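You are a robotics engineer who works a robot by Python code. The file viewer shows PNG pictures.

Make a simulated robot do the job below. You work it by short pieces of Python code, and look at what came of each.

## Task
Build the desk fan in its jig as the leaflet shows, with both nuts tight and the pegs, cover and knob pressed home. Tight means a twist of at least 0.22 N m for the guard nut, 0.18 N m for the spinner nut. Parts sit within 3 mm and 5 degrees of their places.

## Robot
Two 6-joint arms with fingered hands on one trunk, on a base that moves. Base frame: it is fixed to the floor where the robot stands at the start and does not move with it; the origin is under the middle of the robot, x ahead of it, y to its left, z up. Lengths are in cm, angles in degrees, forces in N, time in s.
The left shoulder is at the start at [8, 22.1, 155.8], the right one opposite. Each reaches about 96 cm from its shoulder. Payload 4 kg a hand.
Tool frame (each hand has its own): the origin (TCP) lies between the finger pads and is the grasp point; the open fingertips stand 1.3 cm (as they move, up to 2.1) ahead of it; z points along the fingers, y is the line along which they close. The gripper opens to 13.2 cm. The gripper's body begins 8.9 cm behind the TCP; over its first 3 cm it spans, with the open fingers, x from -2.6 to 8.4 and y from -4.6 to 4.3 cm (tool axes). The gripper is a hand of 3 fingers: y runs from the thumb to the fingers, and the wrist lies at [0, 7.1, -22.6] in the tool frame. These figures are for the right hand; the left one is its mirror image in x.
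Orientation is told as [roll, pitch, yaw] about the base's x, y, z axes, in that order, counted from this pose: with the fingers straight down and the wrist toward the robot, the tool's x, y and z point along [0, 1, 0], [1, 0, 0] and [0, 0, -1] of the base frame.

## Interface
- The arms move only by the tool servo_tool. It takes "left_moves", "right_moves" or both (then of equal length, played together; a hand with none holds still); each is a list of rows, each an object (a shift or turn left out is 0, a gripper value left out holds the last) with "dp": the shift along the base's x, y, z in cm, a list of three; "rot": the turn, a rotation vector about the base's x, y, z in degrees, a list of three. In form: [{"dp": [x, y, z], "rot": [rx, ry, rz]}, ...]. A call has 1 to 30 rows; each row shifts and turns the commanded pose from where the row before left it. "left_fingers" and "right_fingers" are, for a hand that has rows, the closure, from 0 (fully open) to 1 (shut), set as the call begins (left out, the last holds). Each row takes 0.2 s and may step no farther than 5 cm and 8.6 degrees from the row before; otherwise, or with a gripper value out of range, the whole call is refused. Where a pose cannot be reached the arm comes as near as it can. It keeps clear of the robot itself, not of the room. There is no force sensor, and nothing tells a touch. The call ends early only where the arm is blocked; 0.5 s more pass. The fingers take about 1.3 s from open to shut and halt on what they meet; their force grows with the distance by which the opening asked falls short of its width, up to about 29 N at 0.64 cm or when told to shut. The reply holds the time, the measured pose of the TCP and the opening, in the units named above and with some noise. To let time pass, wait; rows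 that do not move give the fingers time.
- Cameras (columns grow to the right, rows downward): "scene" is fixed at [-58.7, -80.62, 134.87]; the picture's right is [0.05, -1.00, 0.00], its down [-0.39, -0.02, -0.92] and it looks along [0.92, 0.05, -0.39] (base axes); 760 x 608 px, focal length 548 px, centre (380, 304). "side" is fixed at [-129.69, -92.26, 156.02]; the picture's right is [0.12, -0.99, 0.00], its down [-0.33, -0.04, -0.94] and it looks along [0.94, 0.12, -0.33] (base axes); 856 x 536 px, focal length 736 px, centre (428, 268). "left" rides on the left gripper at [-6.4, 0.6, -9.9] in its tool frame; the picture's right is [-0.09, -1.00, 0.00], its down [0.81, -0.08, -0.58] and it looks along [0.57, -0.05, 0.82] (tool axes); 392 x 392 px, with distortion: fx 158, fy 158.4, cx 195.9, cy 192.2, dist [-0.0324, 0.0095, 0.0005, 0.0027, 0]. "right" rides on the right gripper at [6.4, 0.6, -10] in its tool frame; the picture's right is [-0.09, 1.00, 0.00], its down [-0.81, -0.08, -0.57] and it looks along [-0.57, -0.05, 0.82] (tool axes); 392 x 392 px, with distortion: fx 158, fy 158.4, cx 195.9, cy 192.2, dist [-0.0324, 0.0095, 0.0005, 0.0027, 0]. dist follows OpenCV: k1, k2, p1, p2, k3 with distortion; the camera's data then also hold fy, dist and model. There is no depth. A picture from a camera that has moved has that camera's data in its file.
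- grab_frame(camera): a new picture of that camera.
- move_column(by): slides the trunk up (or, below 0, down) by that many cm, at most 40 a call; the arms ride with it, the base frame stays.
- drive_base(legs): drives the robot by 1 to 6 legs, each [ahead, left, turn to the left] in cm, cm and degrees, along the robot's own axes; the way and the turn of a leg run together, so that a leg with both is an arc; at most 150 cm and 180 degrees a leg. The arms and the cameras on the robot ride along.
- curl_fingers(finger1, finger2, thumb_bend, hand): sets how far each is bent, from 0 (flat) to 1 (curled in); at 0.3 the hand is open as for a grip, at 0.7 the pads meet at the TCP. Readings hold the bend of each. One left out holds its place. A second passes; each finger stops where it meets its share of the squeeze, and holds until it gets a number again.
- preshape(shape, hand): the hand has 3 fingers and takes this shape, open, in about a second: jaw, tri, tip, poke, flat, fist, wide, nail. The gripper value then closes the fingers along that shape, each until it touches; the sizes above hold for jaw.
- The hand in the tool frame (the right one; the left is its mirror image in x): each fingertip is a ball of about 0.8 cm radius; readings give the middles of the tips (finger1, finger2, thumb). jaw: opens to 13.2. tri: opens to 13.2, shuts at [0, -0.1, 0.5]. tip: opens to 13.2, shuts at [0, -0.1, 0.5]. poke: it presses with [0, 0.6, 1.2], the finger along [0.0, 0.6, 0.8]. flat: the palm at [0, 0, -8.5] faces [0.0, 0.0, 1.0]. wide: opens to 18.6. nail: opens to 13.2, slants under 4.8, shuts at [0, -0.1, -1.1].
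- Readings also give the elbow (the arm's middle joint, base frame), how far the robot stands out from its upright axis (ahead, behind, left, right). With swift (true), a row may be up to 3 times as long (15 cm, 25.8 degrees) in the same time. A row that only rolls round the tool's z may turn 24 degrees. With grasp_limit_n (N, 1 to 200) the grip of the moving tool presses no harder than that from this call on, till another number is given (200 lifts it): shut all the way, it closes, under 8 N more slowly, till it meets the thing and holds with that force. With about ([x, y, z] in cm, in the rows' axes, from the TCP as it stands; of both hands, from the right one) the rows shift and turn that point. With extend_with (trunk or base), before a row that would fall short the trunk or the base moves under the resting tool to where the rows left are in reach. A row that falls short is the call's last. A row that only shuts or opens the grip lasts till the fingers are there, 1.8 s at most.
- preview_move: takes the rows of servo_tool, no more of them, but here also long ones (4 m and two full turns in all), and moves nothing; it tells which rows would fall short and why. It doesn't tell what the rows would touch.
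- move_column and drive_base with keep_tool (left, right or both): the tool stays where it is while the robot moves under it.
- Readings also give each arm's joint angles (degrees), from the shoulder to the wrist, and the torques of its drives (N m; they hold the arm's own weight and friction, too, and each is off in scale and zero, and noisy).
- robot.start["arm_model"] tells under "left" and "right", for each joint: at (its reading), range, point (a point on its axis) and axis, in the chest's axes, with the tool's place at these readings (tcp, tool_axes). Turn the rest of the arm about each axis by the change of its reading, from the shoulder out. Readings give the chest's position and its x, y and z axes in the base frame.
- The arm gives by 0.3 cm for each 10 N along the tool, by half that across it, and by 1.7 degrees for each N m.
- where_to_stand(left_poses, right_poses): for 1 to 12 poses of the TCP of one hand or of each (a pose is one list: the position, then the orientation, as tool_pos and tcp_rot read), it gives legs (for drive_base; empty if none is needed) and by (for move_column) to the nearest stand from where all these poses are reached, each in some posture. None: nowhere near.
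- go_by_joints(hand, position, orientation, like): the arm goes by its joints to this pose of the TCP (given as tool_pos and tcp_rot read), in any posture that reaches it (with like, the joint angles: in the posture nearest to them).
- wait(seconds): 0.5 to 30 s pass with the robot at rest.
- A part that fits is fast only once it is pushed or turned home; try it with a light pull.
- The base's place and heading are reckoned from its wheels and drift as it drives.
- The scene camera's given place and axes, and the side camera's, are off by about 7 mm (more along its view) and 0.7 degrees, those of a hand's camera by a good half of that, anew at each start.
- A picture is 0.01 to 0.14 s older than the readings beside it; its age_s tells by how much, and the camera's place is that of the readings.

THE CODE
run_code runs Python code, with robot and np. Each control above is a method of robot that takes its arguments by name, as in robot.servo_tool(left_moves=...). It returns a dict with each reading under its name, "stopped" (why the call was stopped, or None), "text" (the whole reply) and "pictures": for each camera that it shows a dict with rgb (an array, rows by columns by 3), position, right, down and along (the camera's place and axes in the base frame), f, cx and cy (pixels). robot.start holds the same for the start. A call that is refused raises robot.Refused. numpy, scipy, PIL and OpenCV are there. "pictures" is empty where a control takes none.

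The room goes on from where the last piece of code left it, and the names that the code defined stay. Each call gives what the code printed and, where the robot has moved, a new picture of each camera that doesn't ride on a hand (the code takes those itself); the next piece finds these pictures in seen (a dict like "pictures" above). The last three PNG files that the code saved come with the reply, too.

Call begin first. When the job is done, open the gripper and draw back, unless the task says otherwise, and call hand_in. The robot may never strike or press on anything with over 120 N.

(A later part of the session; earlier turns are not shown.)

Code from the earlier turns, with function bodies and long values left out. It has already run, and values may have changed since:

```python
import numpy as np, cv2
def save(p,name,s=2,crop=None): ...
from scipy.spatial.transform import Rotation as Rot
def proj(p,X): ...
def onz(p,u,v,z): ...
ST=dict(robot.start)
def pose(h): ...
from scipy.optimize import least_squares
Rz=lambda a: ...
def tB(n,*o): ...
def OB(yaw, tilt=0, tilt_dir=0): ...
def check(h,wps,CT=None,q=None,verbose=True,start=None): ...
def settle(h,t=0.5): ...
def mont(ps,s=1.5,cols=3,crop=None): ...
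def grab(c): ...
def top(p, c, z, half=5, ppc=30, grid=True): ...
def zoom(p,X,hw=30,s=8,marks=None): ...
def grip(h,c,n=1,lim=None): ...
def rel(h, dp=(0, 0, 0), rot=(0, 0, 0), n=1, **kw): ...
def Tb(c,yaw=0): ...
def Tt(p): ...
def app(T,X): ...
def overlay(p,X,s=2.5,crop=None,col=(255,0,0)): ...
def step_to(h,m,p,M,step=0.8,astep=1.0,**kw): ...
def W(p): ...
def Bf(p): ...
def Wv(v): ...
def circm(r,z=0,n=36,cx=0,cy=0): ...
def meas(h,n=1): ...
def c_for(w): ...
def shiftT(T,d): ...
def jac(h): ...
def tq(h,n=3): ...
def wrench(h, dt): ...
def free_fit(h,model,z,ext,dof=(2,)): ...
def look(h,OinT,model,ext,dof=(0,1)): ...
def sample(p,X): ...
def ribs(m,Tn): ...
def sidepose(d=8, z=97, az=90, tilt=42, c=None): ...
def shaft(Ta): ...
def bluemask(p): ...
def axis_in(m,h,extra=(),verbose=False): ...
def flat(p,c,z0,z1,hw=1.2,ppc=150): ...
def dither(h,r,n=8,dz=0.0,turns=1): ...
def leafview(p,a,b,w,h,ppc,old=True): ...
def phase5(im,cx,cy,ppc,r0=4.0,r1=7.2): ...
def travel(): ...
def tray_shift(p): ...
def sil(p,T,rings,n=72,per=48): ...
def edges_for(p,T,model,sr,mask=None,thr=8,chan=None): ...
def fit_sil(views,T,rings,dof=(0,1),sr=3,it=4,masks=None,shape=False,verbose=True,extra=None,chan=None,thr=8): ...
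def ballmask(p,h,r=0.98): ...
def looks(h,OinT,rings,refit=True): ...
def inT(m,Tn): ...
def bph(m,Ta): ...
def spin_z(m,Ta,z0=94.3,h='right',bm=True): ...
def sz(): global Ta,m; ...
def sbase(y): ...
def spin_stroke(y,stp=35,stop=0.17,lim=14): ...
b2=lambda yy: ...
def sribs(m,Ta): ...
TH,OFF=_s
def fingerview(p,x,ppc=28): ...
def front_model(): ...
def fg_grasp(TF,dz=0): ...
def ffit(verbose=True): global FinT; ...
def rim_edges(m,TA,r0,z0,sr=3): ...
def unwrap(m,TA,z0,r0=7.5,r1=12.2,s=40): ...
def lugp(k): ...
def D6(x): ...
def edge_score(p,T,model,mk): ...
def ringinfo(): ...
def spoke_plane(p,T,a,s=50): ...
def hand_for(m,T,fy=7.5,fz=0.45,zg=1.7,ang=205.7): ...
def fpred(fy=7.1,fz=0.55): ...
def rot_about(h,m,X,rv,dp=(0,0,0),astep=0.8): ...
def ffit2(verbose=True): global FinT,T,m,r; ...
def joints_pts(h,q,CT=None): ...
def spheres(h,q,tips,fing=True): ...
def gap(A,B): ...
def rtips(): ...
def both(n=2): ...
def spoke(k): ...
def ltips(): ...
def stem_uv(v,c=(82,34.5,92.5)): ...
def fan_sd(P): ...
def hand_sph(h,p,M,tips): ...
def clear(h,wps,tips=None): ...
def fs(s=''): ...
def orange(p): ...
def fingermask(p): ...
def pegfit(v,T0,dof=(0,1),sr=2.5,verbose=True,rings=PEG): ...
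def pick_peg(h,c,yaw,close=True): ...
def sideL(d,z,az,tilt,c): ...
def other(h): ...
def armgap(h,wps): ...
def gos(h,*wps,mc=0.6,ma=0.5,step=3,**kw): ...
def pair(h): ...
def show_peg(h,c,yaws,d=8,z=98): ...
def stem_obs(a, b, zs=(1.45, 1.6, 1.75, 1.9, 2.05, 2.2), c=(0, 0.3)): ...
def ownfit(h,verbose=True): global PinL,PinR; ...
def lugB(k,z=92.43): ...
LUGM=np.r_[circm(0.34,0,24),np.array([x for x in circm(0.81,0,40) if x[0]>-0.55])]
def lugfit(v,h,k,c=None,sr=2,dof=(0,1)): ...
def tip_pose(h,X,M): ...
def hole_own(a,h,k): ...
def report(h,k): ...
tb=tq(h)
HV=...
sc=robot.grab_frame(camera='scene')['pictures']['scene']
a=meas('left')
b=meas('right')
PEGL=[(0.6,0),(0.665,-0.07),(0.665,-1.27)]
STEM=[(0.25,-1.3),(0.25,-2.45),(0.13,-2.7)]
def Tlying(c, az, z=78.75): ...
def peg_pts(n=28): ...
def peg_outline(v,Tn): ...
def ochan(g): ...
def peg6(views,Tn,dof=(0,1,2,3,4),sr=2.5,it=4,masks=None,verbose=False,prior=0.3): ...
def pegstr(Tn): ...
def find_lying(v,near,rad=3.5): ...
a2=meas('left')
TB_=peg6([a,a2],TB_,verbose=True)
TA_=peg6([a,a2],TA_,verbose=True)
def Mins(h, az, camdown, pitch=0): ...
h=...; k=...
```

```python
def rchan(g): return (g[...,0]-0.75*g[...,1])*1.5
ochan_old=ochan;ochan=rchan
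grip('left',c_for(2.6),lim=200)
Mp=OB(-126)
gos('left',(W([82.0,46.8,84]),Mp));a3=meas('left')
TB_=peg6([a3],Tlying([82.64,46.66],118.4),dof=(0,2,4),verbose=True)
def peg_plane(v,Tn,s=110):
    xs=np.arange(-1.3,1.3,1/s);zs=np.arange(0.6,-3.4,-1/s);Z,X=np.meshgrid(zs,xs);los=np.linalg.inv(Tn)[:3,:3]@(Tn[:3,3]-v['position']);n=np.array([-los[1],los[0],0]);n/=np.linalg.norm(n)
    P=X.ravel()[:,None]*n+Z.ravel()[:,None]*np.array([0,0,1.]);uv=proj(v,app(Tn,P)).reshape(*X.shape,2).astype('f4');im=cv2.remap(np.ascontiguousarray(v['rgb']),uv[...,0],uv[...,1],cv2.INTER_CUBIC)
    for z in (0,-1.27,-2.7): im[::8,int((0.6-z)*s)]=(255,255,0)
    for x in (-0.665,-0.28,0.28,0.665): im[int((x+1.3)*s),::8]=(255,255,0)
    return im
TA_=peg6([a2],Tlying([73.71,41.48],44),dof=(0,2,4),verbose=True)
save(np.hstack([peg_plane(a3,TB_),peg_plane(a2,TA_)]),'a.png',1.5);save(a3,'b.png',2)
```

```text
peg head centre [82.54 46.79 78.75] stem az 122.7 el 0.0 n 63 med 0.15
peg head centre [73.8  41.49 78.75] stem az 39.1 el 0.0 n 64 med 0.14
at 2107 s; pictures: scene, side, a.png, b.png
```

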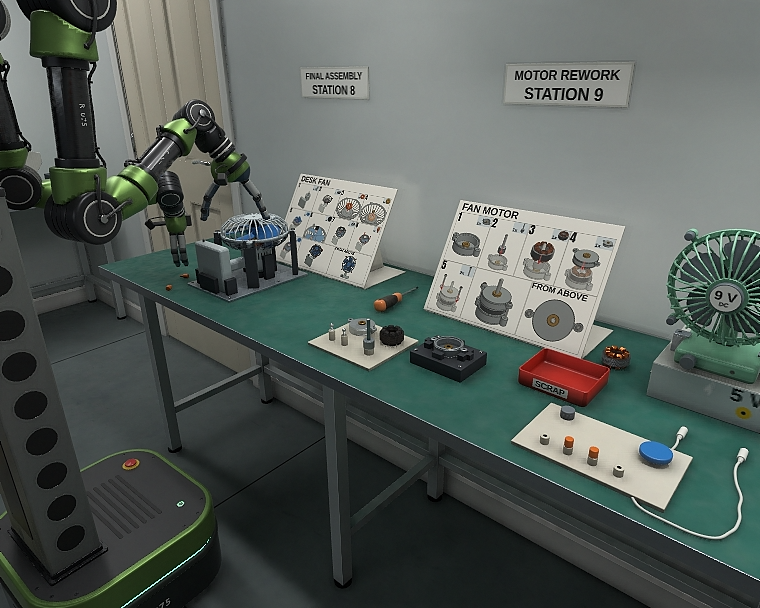

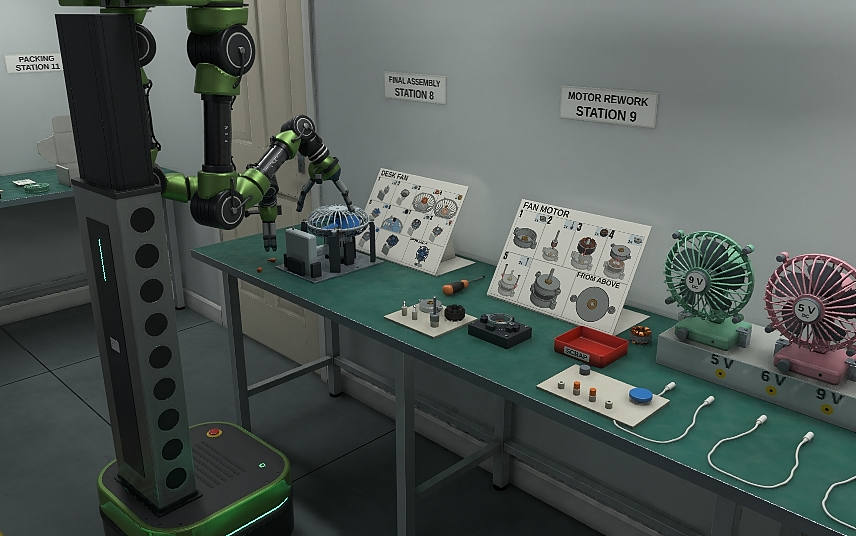

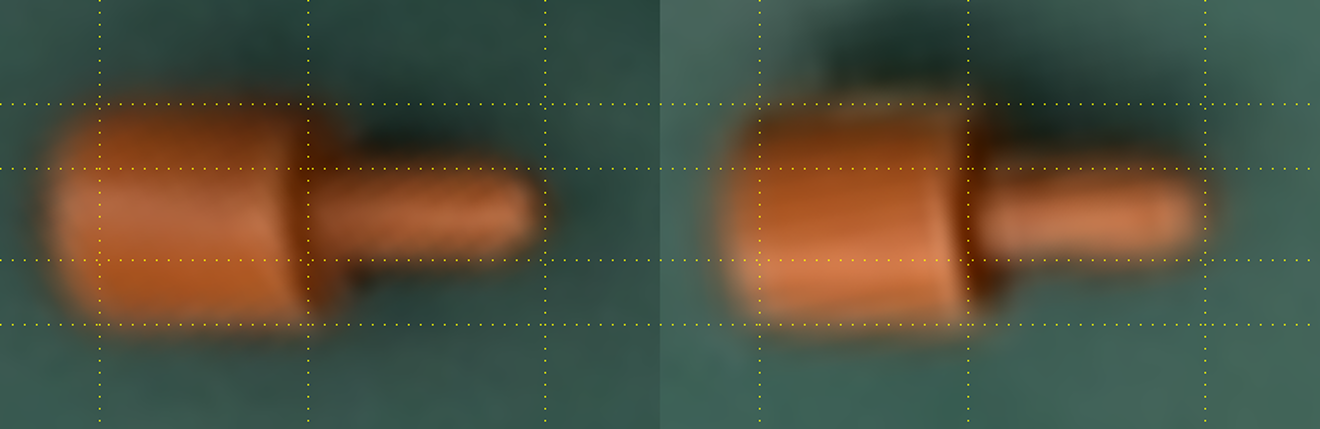

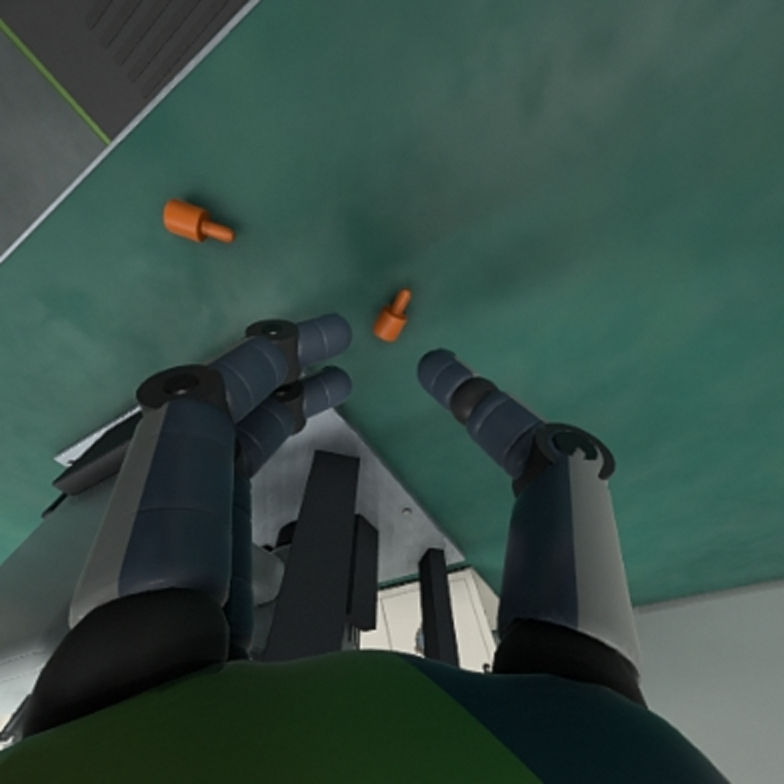

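```python
PEGL=[(0.62,0),(0.685,-0.07),(0.685,-1.29)];STEM=[(0.29,-1.3),(0.29,-2.45),(0.17,-2.7)]
def pinch2_pose(h,Tn,ztcp,camdown=True,below=0.55):
    sx=(1 if h=='right' else -1)*(1 if camdown else -1);s=-Rz(-TH)@Tn[:3,2];az=np.degrees(np.arctan2(s[1],s[0]))
    yaw=az-(114.6 if sx>0 else 245.4);M=OB(yaw);M=M@Rot.from_rotvec([-1.5,0,0],degrees=True).as_matrix()
    X=app(Tn,np.array([[0,0,-below]]))[0];p=X-M@np.array([sx*0.6,-0.03,0.45]);p[2]=W([0,0,ztcp])[2];return p,M
h='left'
p,M=pinch2_pose(h,TB_,81.2);print((M@np.array([[-1.2,1.3,0.5],[0,-1.3,0.4]]).T)[2]);gos(h,(p,M));a=meas(h);TB_=peg6([a],TB_,dof=(0,2,4),verbose=True,masks=[fingermask(a)*0>0])
step_to(h,a,*pinch2_pose(h,TB_,79.65));a=meas(h);TB_=peg6([a],TB_,dof=(0,2,4),verbose=True,masks=[ballmask(a,h,0.85)]);tb=tq(h)
p,M=pinch2_pose(h,TB_,79.5);step_to(h,a,p,M)
for i in range(5):
    w=wrench(h,tq(h,2)-tb);print(w,Bf(pose(h)[0]).round(2))
    if w[2]>1.2: break
    rel(h,(0,0,-0.08))
a=meas(h);TB_=peg6([a],TB_,dof=(0,2,4),verbose=True,masks=[ballmask(a,h,0.85)]);print('pinch point in tool',app(inT(a,TB_),np.array([[0,0,-0.55]])).round(2),-inT(a,TB_)[:3,2].round(2),ST[h+'_fingertips'])
save(zoom(a,TB_[:3,3],40,8,app(TB_,peg_outline(a,TB_))),'a.png',1)
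```

```text
[-0.466 -0.434]
peg head centre [82.57 46.82 78.75] stem az 123.2 el 0.0 n 62 med 0.18
peg head centre [82.62 46.79 78.75] stem az 123.0 el 0.0 n 62 med 0.25
[ 0.01 -0.02 -0.17  0.05] [83.21 46.4  79.61]
[-0.07 -0.    0.26 -0.02] [83.15 46.37 79.58]
[-0.14  0.67  2.06 -0.02] [83.15 46.35 79.54]
peg head centre [82.63 46.77 78.75] stem az 123.2 el 0.0 n 62 med 0.26
pinch point in tool [[-0.53 -0.09  0.76]] [-0.91 -0.42 -0.01] [[-1.15, 2.1, 0.52], [1.15, 2.01, 0.49], [-0.04, -2.19, 0.44]]
at 2116 s; pictures: scene, side, a.png
```

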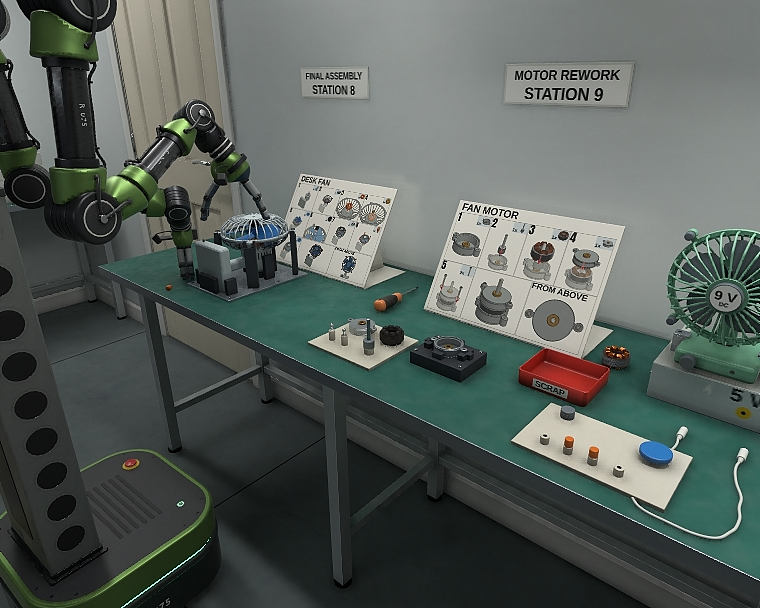

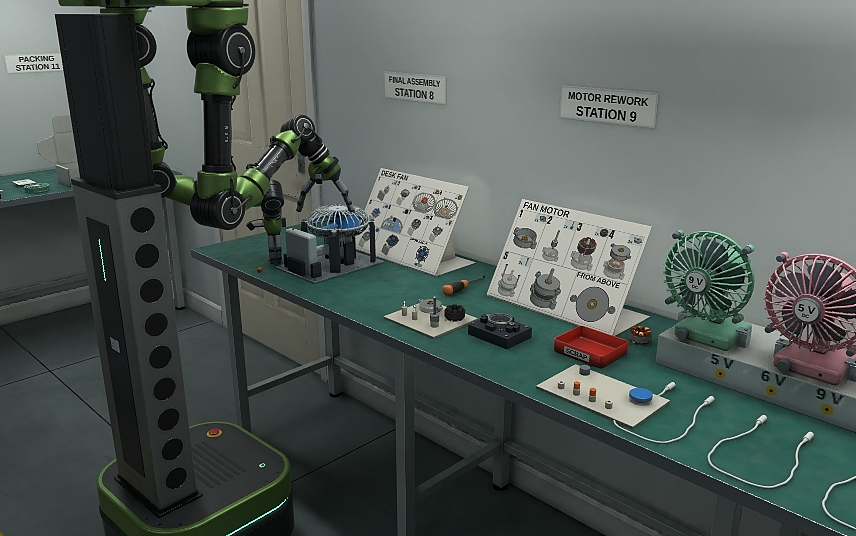

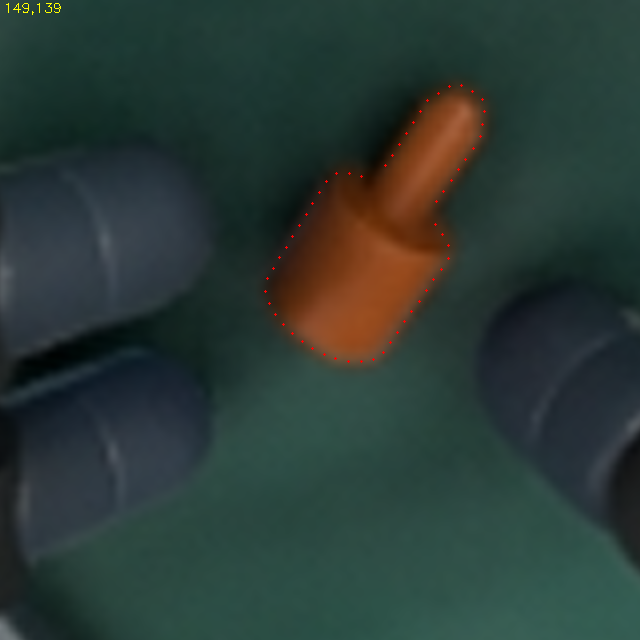

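```python
TB_=peg6([a],shiftT(TB_,[0,0,0.16]),dof=(0,2,4),verbose=True,masks=[ballmask(a,h,0.85)]);Q=inT(a,TB_)
def pin_info(Q): return 'pinch pt %s stem dir %s tip %s'%(app(Q,np.array([[0,0,-0.55]]))[0].round(2),-Q[:3,2].round(2),app(Q,np.array([[0,0,-2.7]]))[0].round(2))
print(pin_info(Q))
grip(h,c_for(0.75),n=2,lim=8);settle(h,1.0)
def track(h,Q,dof=(0,1,3,4),sr=3):
    a=meas(h);Tn=peg6([a],Tt(a)@Q,dof=dof,sr=sr,masks=[ballmask(a,h,0.82)],prior=1.0);Q=inT(a,Tn);print(ST['t'],pin_info(Q),ST[h+'_fingertips']);return a,Tn,Q
ims=[]
a,Tn,Q=track(h,Q,dof=(0,2,4));ims.append(zoom(a,app(Tt(a),np.array([[-0.8,0,0.6]]))[0],32,6,app(Tn,peg_outline(a,Tn))))
rel(h,(0,0,0.7),n=3)
for i in range(3):
    a,Tn,Q=track(h,Q,dof=(0,2,4));ims.append(zoom(a,app(Tt(a),np.array([[-0.8,0,0.6]]))[0],32,6,app(Tn,peg_outline(a,Tn))));settle(h,4)
save(mont(ims,1,4),'a.png',1)
```

```text
peg head centre [82.56 46.82 78.91] stem az 123.1 el 0.0 n 61 med 0.18
pinch pt [-0.62 -0.09  0.6 ] stem dir [-0.91 -0.42 -0.01] tip [-2.58 -0.99  0.58]
2119.7 pinch pt [-0.62 -0.01  0.6 ] stem dir [-0.89 -0.46 -0.01] tip [-2.54 -0.99  0.58] [[-1.26, 1.3, 0.48], [1.16, 1.14, 0.54], [0.06, -1.13, 0.34]]
2121.5 pinch pt [-0.71 -0.01  0.6 ] stem dir [-0.9  -0.45 -0.01] tip [-2.63 -0.97  0.58] [[-1.26, 1.3, 0.48], [1.2, 0.91, 0.39], [0.05, -1.12, 0.51]]
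2126.0 pinch pt [-0.69 -0.02  0.6 ] stem dir [-0.9  -0.43 -0.01] tip [-2.63 -0.95  0.58] [[-1.26, 1.3, 0.48], [1.22, 1.13, 0.51], [-0.03, -1.16, 0.36]]
2130.5 pinch pt [-0.69 -0.02  0.6 ] stem dir [-0.9  -0.43 -0.01] tip [-2.63 -0.94  0.58] [[-1.26, 1.3, 0.48], [1.22, 1.13, 0.51], [-0.03, -1.16, 0.36]]
at 2135 s; pictures: scene, side, a.png
```

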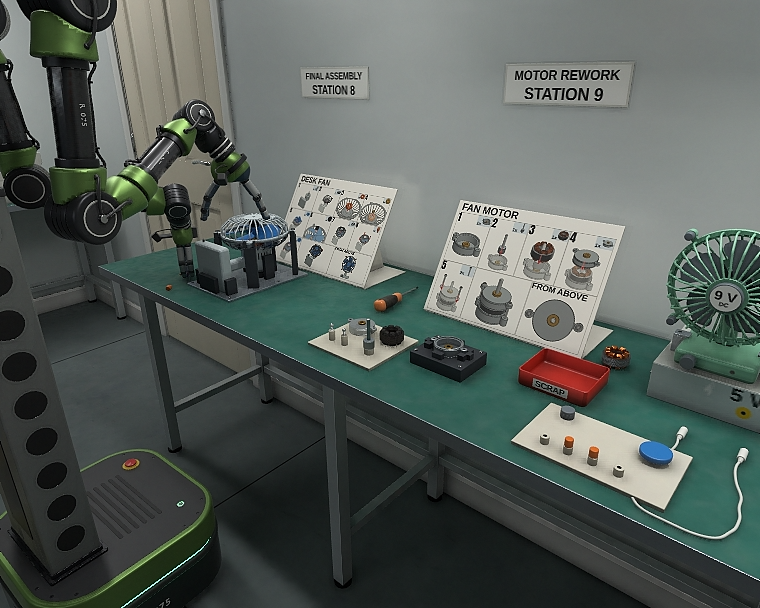

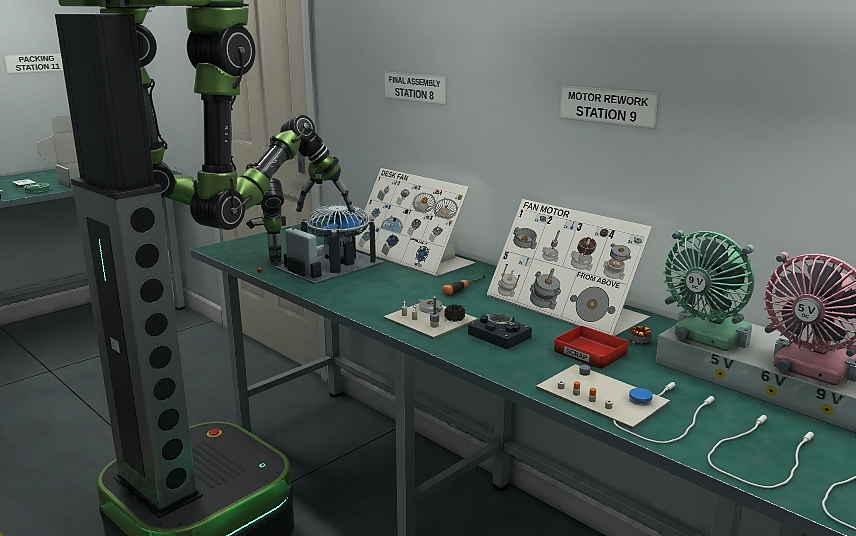

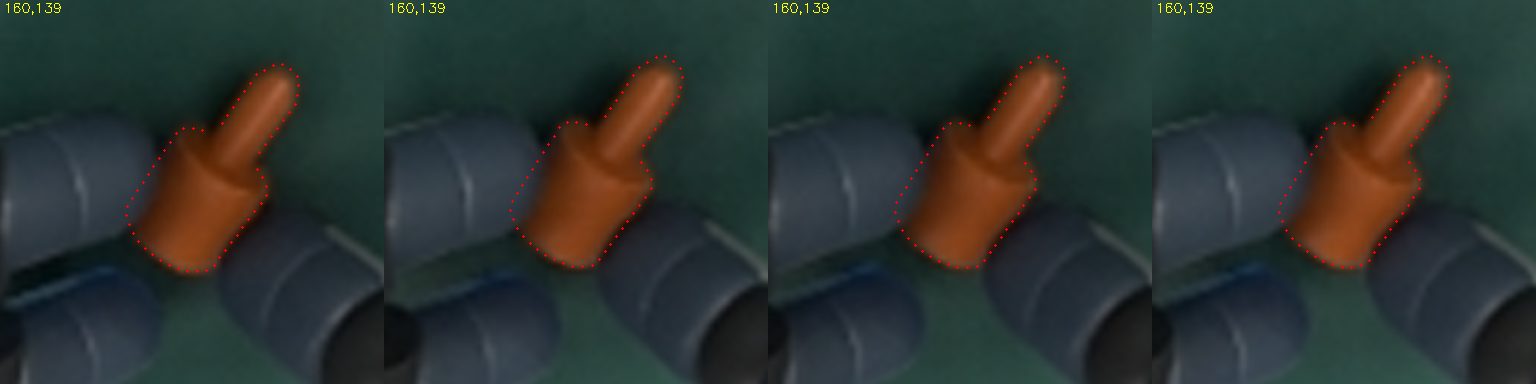

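```python
def peg_pose(h,Q,Xtip,az,pitch=0):
    # tool pose that stands the held peg upright with its tip at Xtip, hand pointing to azimuth az
    M=Mins(h,az,True,pitch);a_=M@Q[:3,2];ax=np.cross(a_,[0,0,1.]);M=Rot.from_rotvec(ax/max(np.linalg.norm(ax),1e-9)*np.arcsin(np.linalg.norm(ax))).as_matrix()@M
    return Xtip-M@app(Q,np.array([[0,0,-2.7]]))[0],M
k=1;AZ=-46
gos('right',(W([80,16,102]),OB(140,20,55)),sidepose(d=12.5,z=100,az=53,tilt=54,c=lugB(1)))
p1,M1=peg_pose(h,Q,W(lugB(1,95.0)),AZ)
wps=[(W([82,49,86]),pose(h)[1]),(W([80,50,96]),pose(h)[1]),(W([84,45,98]),M1),(p1,M1)]
print(check(h,wps),clear(h,wps),armgap(h,wps))
gos(h,*wps[:3],step=2.5,astep=6);a,Tn,Q=track(h,Q,dof=(0,2,4))
gos(h,wps[3],step=1.5);a,Tn,Q=track(h,Q,dof=(0,2,4));b=grab('right')
save(mont([overlay(a,app(Tb(lugB(k),134.1),LUGM),1.8),overlay(b,app(Tb(lugB(k),134.1),LUGM),1.8)],1,2),'b.png',1)
save(np.hstack([zoom(v,W(lugB(k,94.6)),hw,s,app(Tn,peg_outline(v,Tn))) for v,hw,s in((a,48,7),(b,28,12))]),'a.png',1)
```

```text
[ -20.   -7.    0.  100.  -37.  -84. -103.] 0.0 31
[ -19.   -9.    0.  119.  -37.  -97. -114.] 0.0 18
[   7.  -29.    0.  104.   86.  -17. -161.] 0.0 11
[-10. -21.   0.  98.   3.  -3. -73.] 0.0 45
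(np.float64(1.1574813875712683e-10), np.float64(11.45827762829623)) 2.3972039629103707 3.7637790228466814
2142.5 pinch pt [-0.75  0.    0.6 ] stem dir [-0.91 -0.42 -0.01] tip [-2.69 -0.91  0.58] [[-1.18, 1.31, 0.59], [1.22, 1.13, 0.51], [-0.03, -1.16, 0.36]]
2145.2 pinch pt [-0.76 -0.02  0.6 ] stem dir [-0.91 -0.42 -0.01] tip [-2.71 -0.92  0.58] [[-1.18, 1.31, 0.59], [1.22, 1.13, 0.51], [-0.03, -1.16, 0.36]]
at 2145 s; pictures: scene, side, b.png, a.png
```

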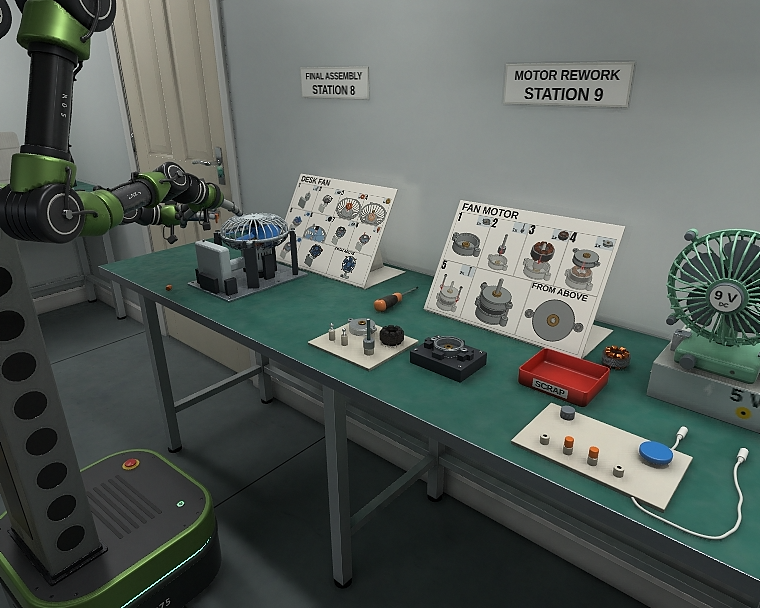

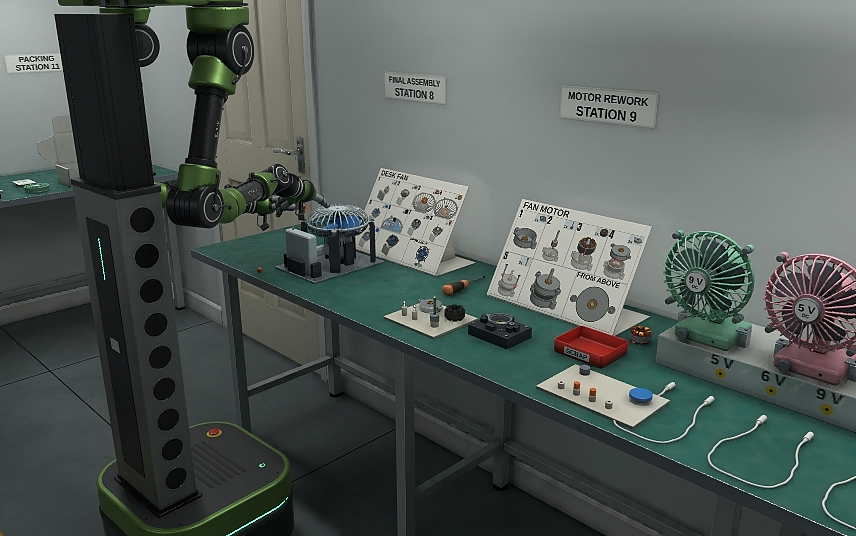

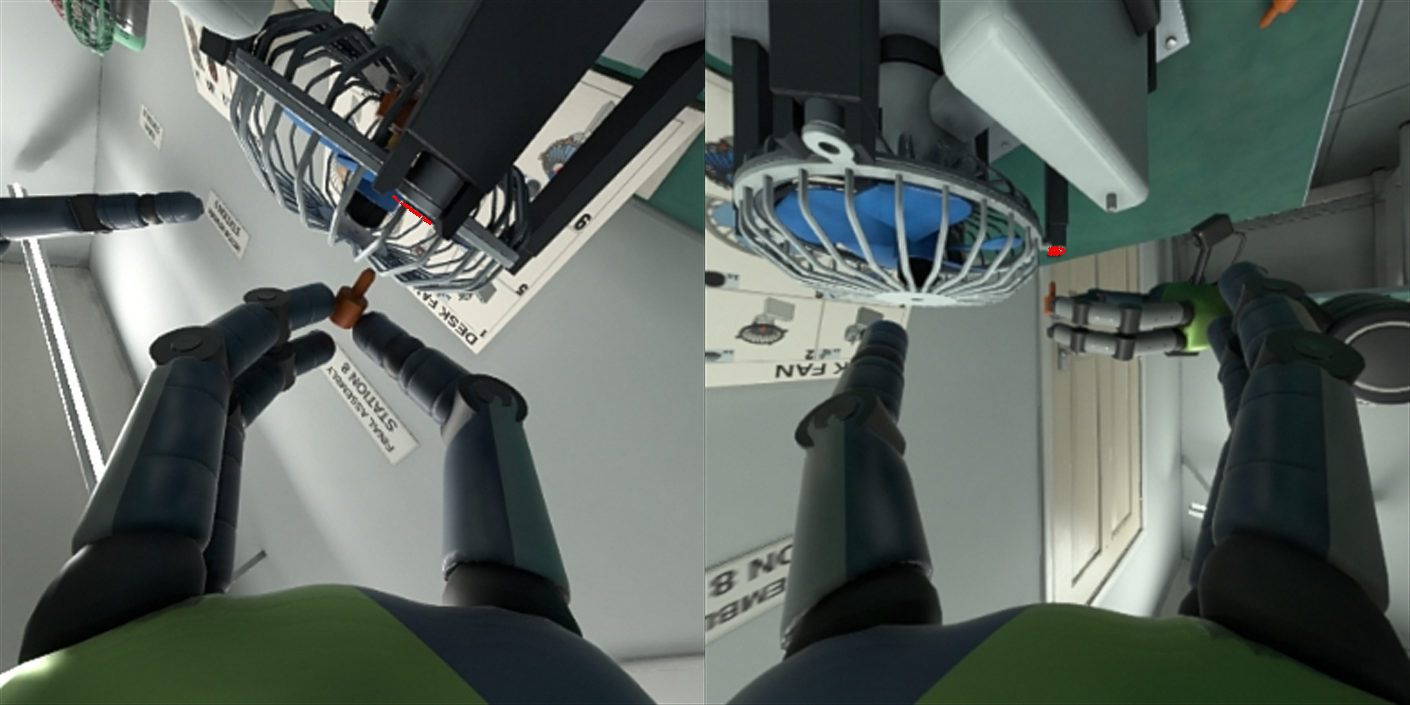

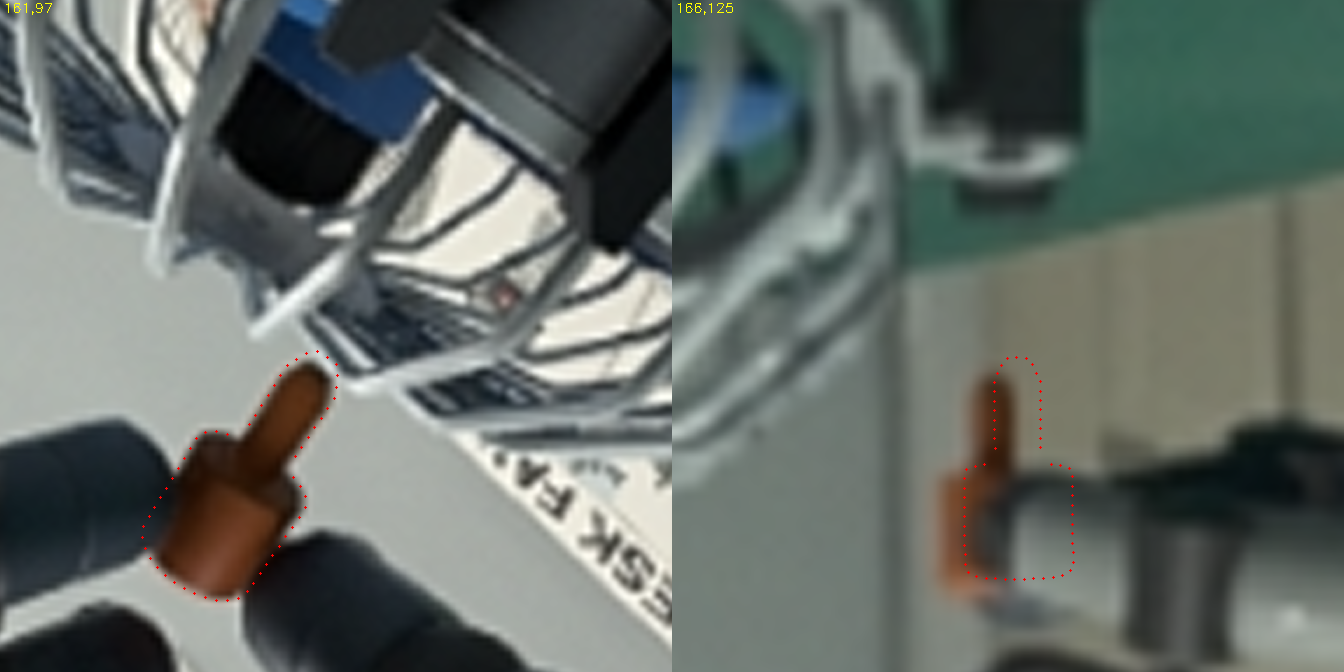

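```python
def vplane(v,c,z0,z1,hw=1.8,s=120):
    X0=W([c[0],c[1],0]);los=X0-v['position'];n=np.array([los[1],-los[0],0]);n/=np.linalg.norm(n)
    xs=np.arange(-hw,hw,1/s);zs=np.arange(z1,z0,-1/s);Xg_,Z=np.meshgrid(xs,zs);P=X0+Xg_.ravel()[:,None]*n+Z.ravel()[:,None]*np.array([0,0,1.])
    uv=proj(v,P).reshape(*Z.shape,2).astype('f4');im=cv2.remap(np.ascontiguousarray(v['rgb']),uv[...,0],uv[...,1],cv2.INTER_CUBIC);im=np.clip(255*(im/255.)**0.65,0,255).astype('u1')
    for x in (-0.81,-0.3,0.3,0.81): im[::7,int(round((x+hw)*s))]=(255,255,0)
    im[::4,int(round(hw*s))]=(0,255,255)
    for z in np.arange(np.ceil(z0),z1): y=int((z1-z)*s);im[min(y,len(im)-1),::12]=(255,255,0);cv2.putText(im,'%d'%z,(2,y-2),0,0.45,(255,255,0),1)
    nb=Rz(-TH)@n;cv2.putText(im,'right=(%.2f,%.2f)'%(nb[0],nb[1]),(int(hw*s)+10,14),0,0.45,(255,255,0),1)
    return im
Tn=peg6([a,b],Tn,sr=3,masks=[ballmask(a,h,0.82),None],verbose=True);Q=inT(a,Tn);print(pin_info(Q))
step_to(h,a,*peg_pose(h,Q,W(lugB(1,93.15)),AZ),step=0.7)
def both_views(h,Q):
    a,b=pair(h);Tn=peg6([a,b],Tt(a)@Q,sr=2,masks=[ballmask(a,h,0.82),None],verbose=True);Q=inT(a,Tn);print(ST['t'],pin_info(Q),'tip B',Bf(app(Tn,np.array([[0,0,-2.7]]))[0]).round(2));return a,b,Tn,Q
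a,b,Tn,Q=both_views(h,Q)
save(np.hstack([vplane(v,lugB(k),91,96.6) for v in (a,b)]),'a.png',1.4)
```

```text
peg head centre [89.59 38.38 97.09] stem az -32.3 el -69.4 n 79 med 0.33
pinch pt [-0.63  0.1   0.48] stem dir [-0.81 -0.48  0.33] tip [-2.37 -0.94  1.19]
peg head centre [89.9  38.32 95.26] stem az -107.9 el -86.7 n 77 med 0.32
2150.3 pinch pt [-0.57  0.02  0.47] stem dir [-0.82 -0.44  0.36] tip [-2.34 -0.92  1.25] tip B [89.87 38.21 93.19]
at 2150 s; pictures: scene, side, a.png
```

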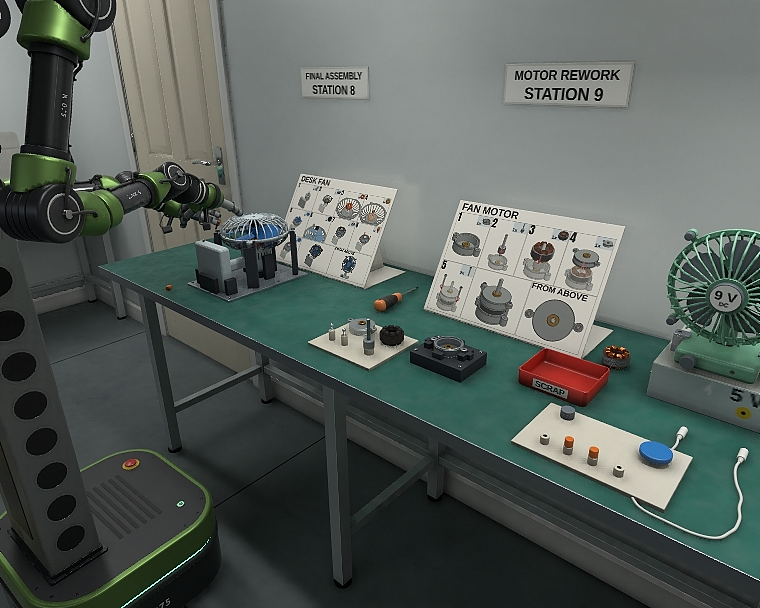

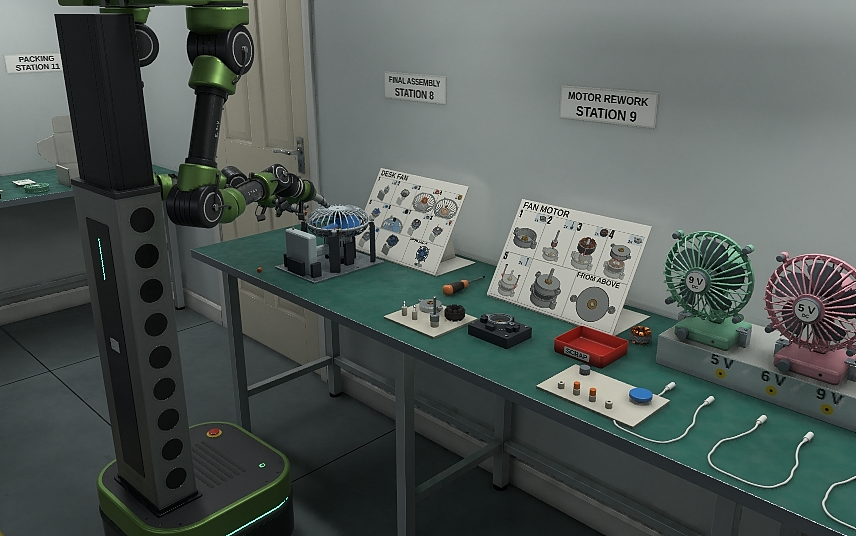

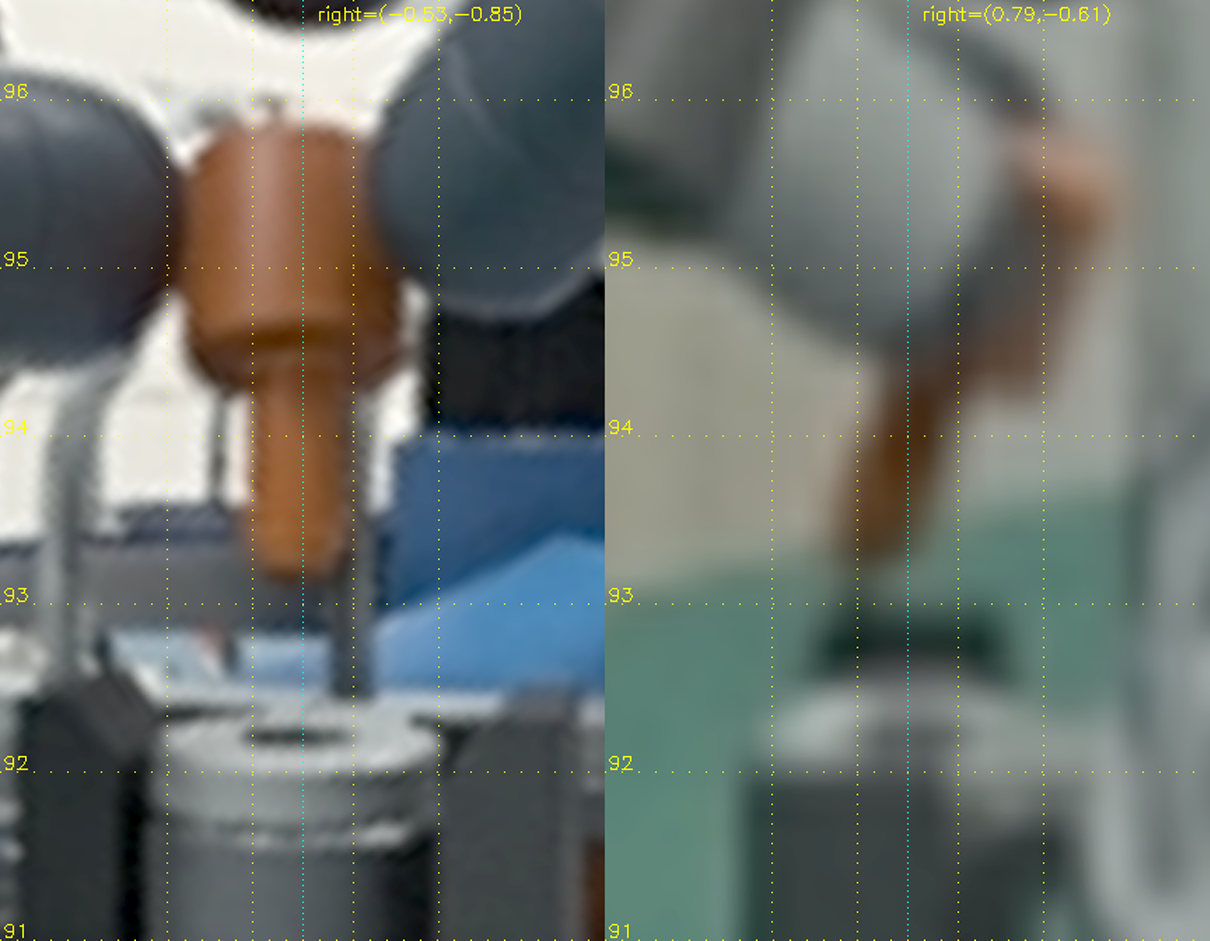

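```python
def vp_pt(v,c,x,z):
    X0=W([c[0],c[1],0]);los=X0-v['position'];n=np.array([los[1],-los[0],0]);n/=np.linalg.norm(n);return (v,*proj(v,X0+x*n+np.array([0,0,z]))[0])
c=lugB(k)
tipW=tB('tip',vp_pt(a,c,-0.04,93.13),vp_pt(b,c,-0.22,93.17));holeW=tB('hole',vp_pt(a,c,-0.04,92.21),vp_pt(b,c,0.02,92.25))
tipT=app(np.linalg.inv(Tt(a)),tipW[None])[0];print('tip in tool',tipT)
step_to(h,a,holeW+[0,0,0.8]-M1@tipT,M1,step=0.5,astep=3.5)
a,b=pair(h)
save(np.hstack([vplane(v,lugB(k),91,96.6) for v in (a,b)]),'a.png',1.4)
```

```text
tip [89.58  38.401 93.157] [0.007 0.007]
hole [89.786 38.276 92.219] [0.014 0.014]
tip in tool [-2.511 -0.927  0.947]
at 2152 s; pictures: scene, side, a.png
```

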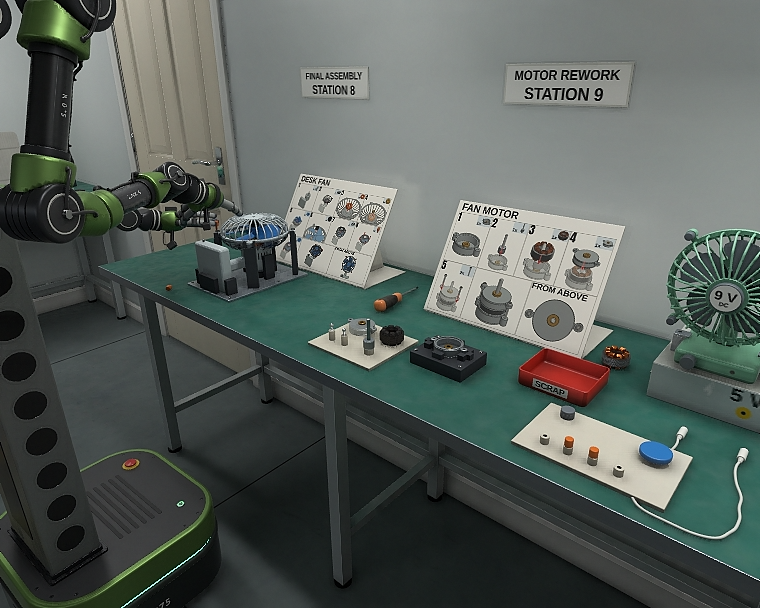

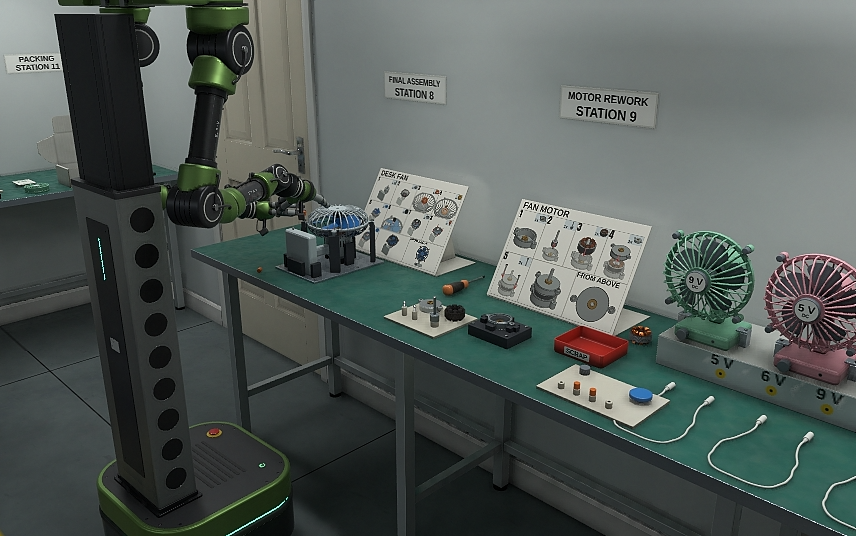

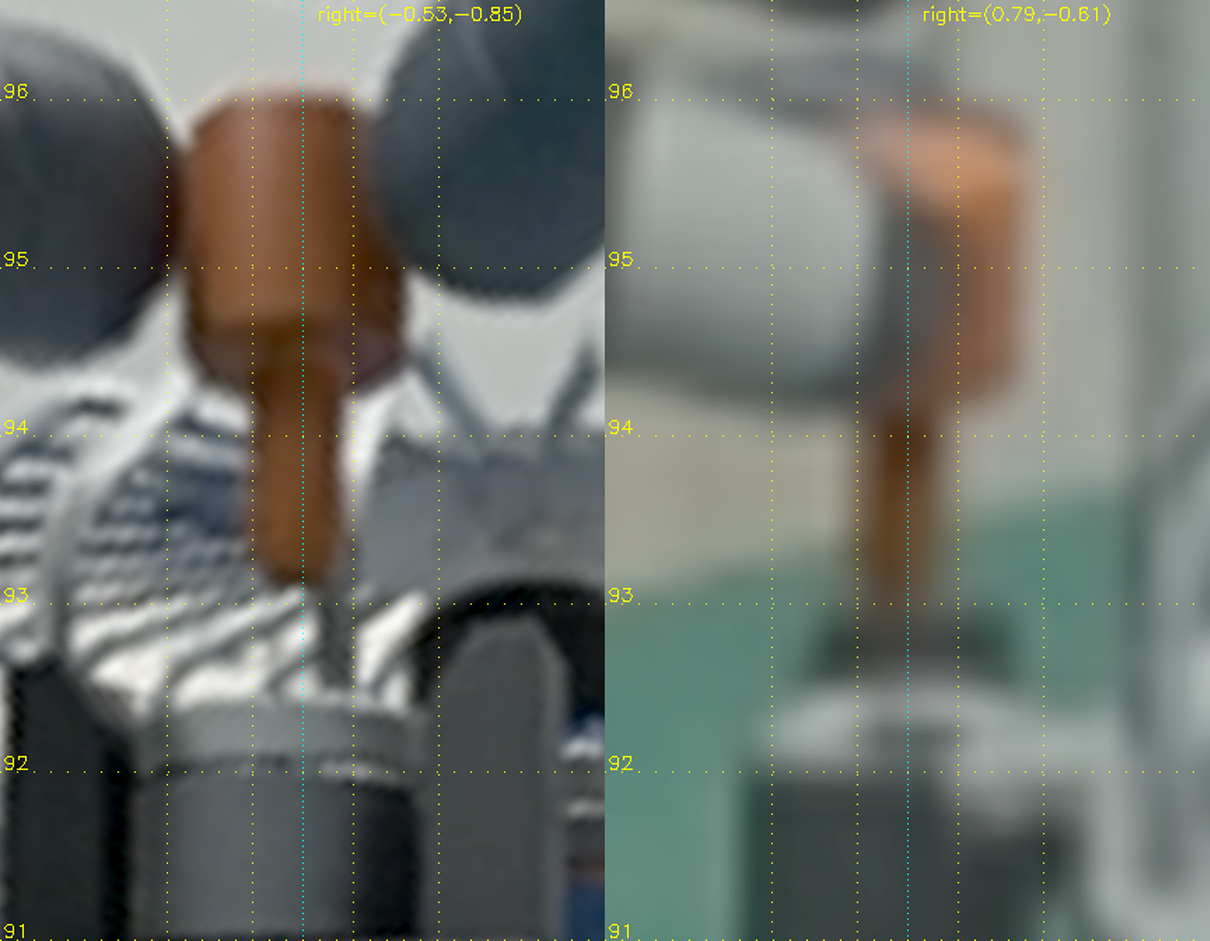

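```python
rel(h,(0.08,0.05,-0.55),n=3);tb=tq(h,2);a0,b0=pair(h)
rel(h,(0,0,-0.4),n=3);w=wrench(h,tq(h,2)-tb);print(w);a,b=pair(h)
save(np.hstack([vplane(v,lugB(k),91,96,hw=1.4,s=130) for v in (a0,b0,a,b)]),'a.png',1)
```

```text
[ 0.74 -0.68 -0.74  0.2 ]
at 2158 s; pictures: scene, side, a.png
```

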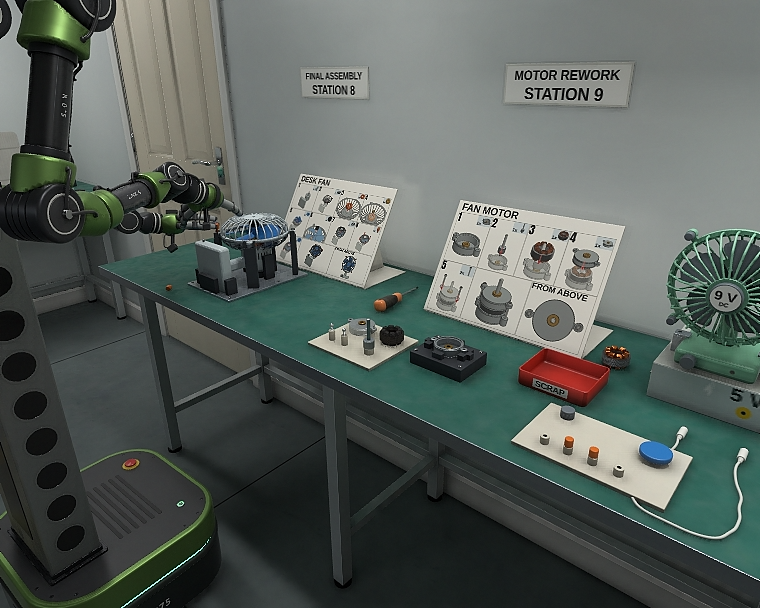

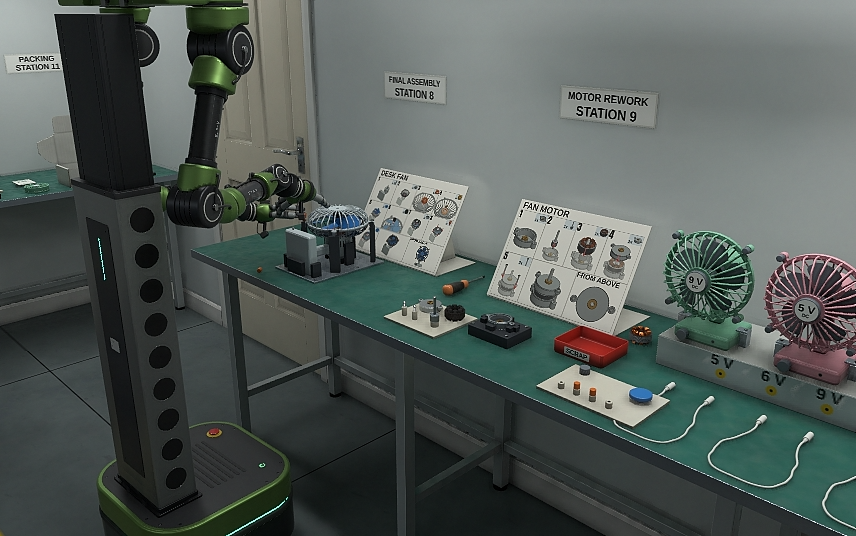

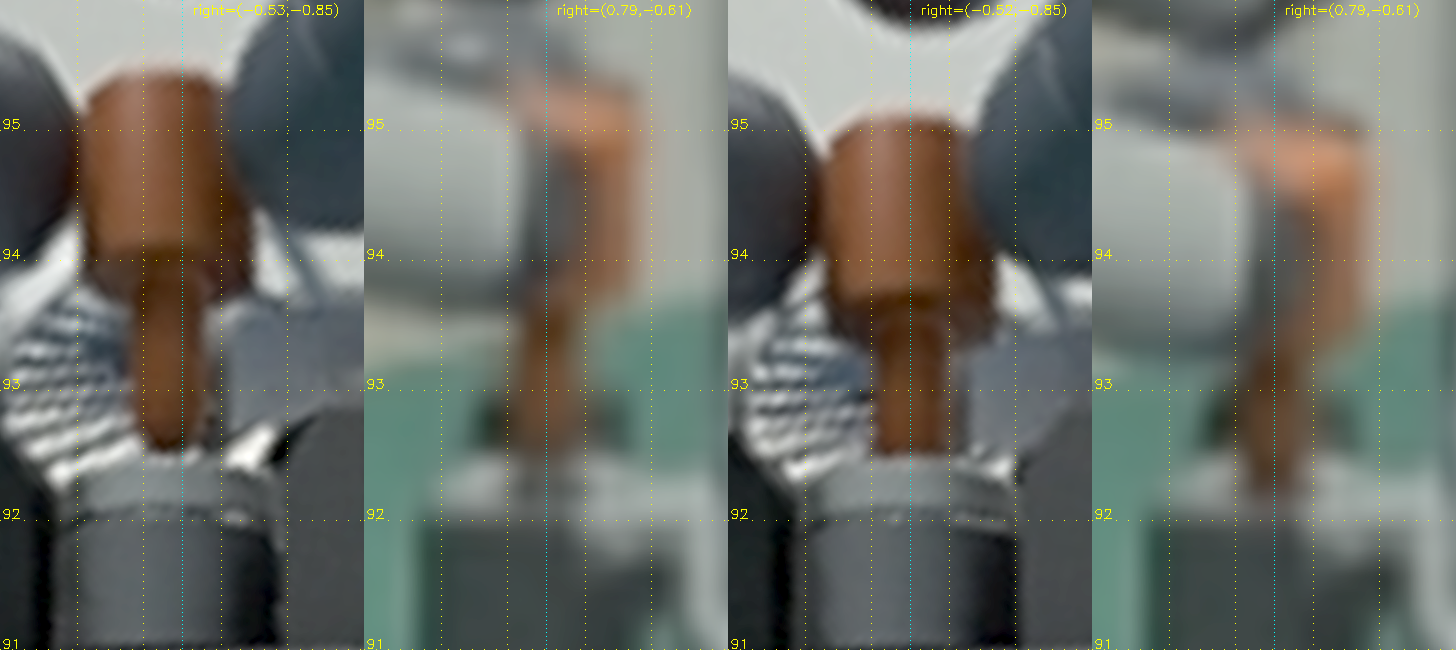

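```python
ims=[]
for i in range(4):
    rel(h,(0,0,-0.15));w=wrench(h,tq(h,2)-tb);a,b=pair(h);print(w,Bf(a['tp']).round(2),ST[h+'_fingertips'])
    ims.append(np.vstack([vplane(v,lugB(k),91.4,95.4,hw=1.4,s=120) for v in (a,b)]))
    if w[2]>2.5: break
save(np.hstack(ims),'a.png',1)
```

```text
[ 0.45 -1.1   0.09  0.03] [89.52 38.96 94.74] [[-1.18, 1.31, 0.59], [1.22, 1.13, 0.51], [-0.03, -1.16, 0.36]]
[ 0.32 -0.21 -0.24  0.05] [89.39 39.09 94.54] [[-1.26, 1.2, 0.56], [1.22, 1.13, 0.51], [-0.08, -1.24, 0.32]]
[ 1.07 -1.06 -0.8   0.35] [89.35 38.97 94.36] [[-1.26, 1.2, 0.56], [1.22, 1.13, 0.51], [-0.08, -1.24, 0.32]]
[ 0.63 -0.04 -0.37  0.02] [89.33 38.95 94.22] [[-1.26, 1.2, 0.56], [1.22, 1.13, 0.51], [-0.08, -1.24, 0.32]]
at 2166 s; pictures: scene, side, a.png
```

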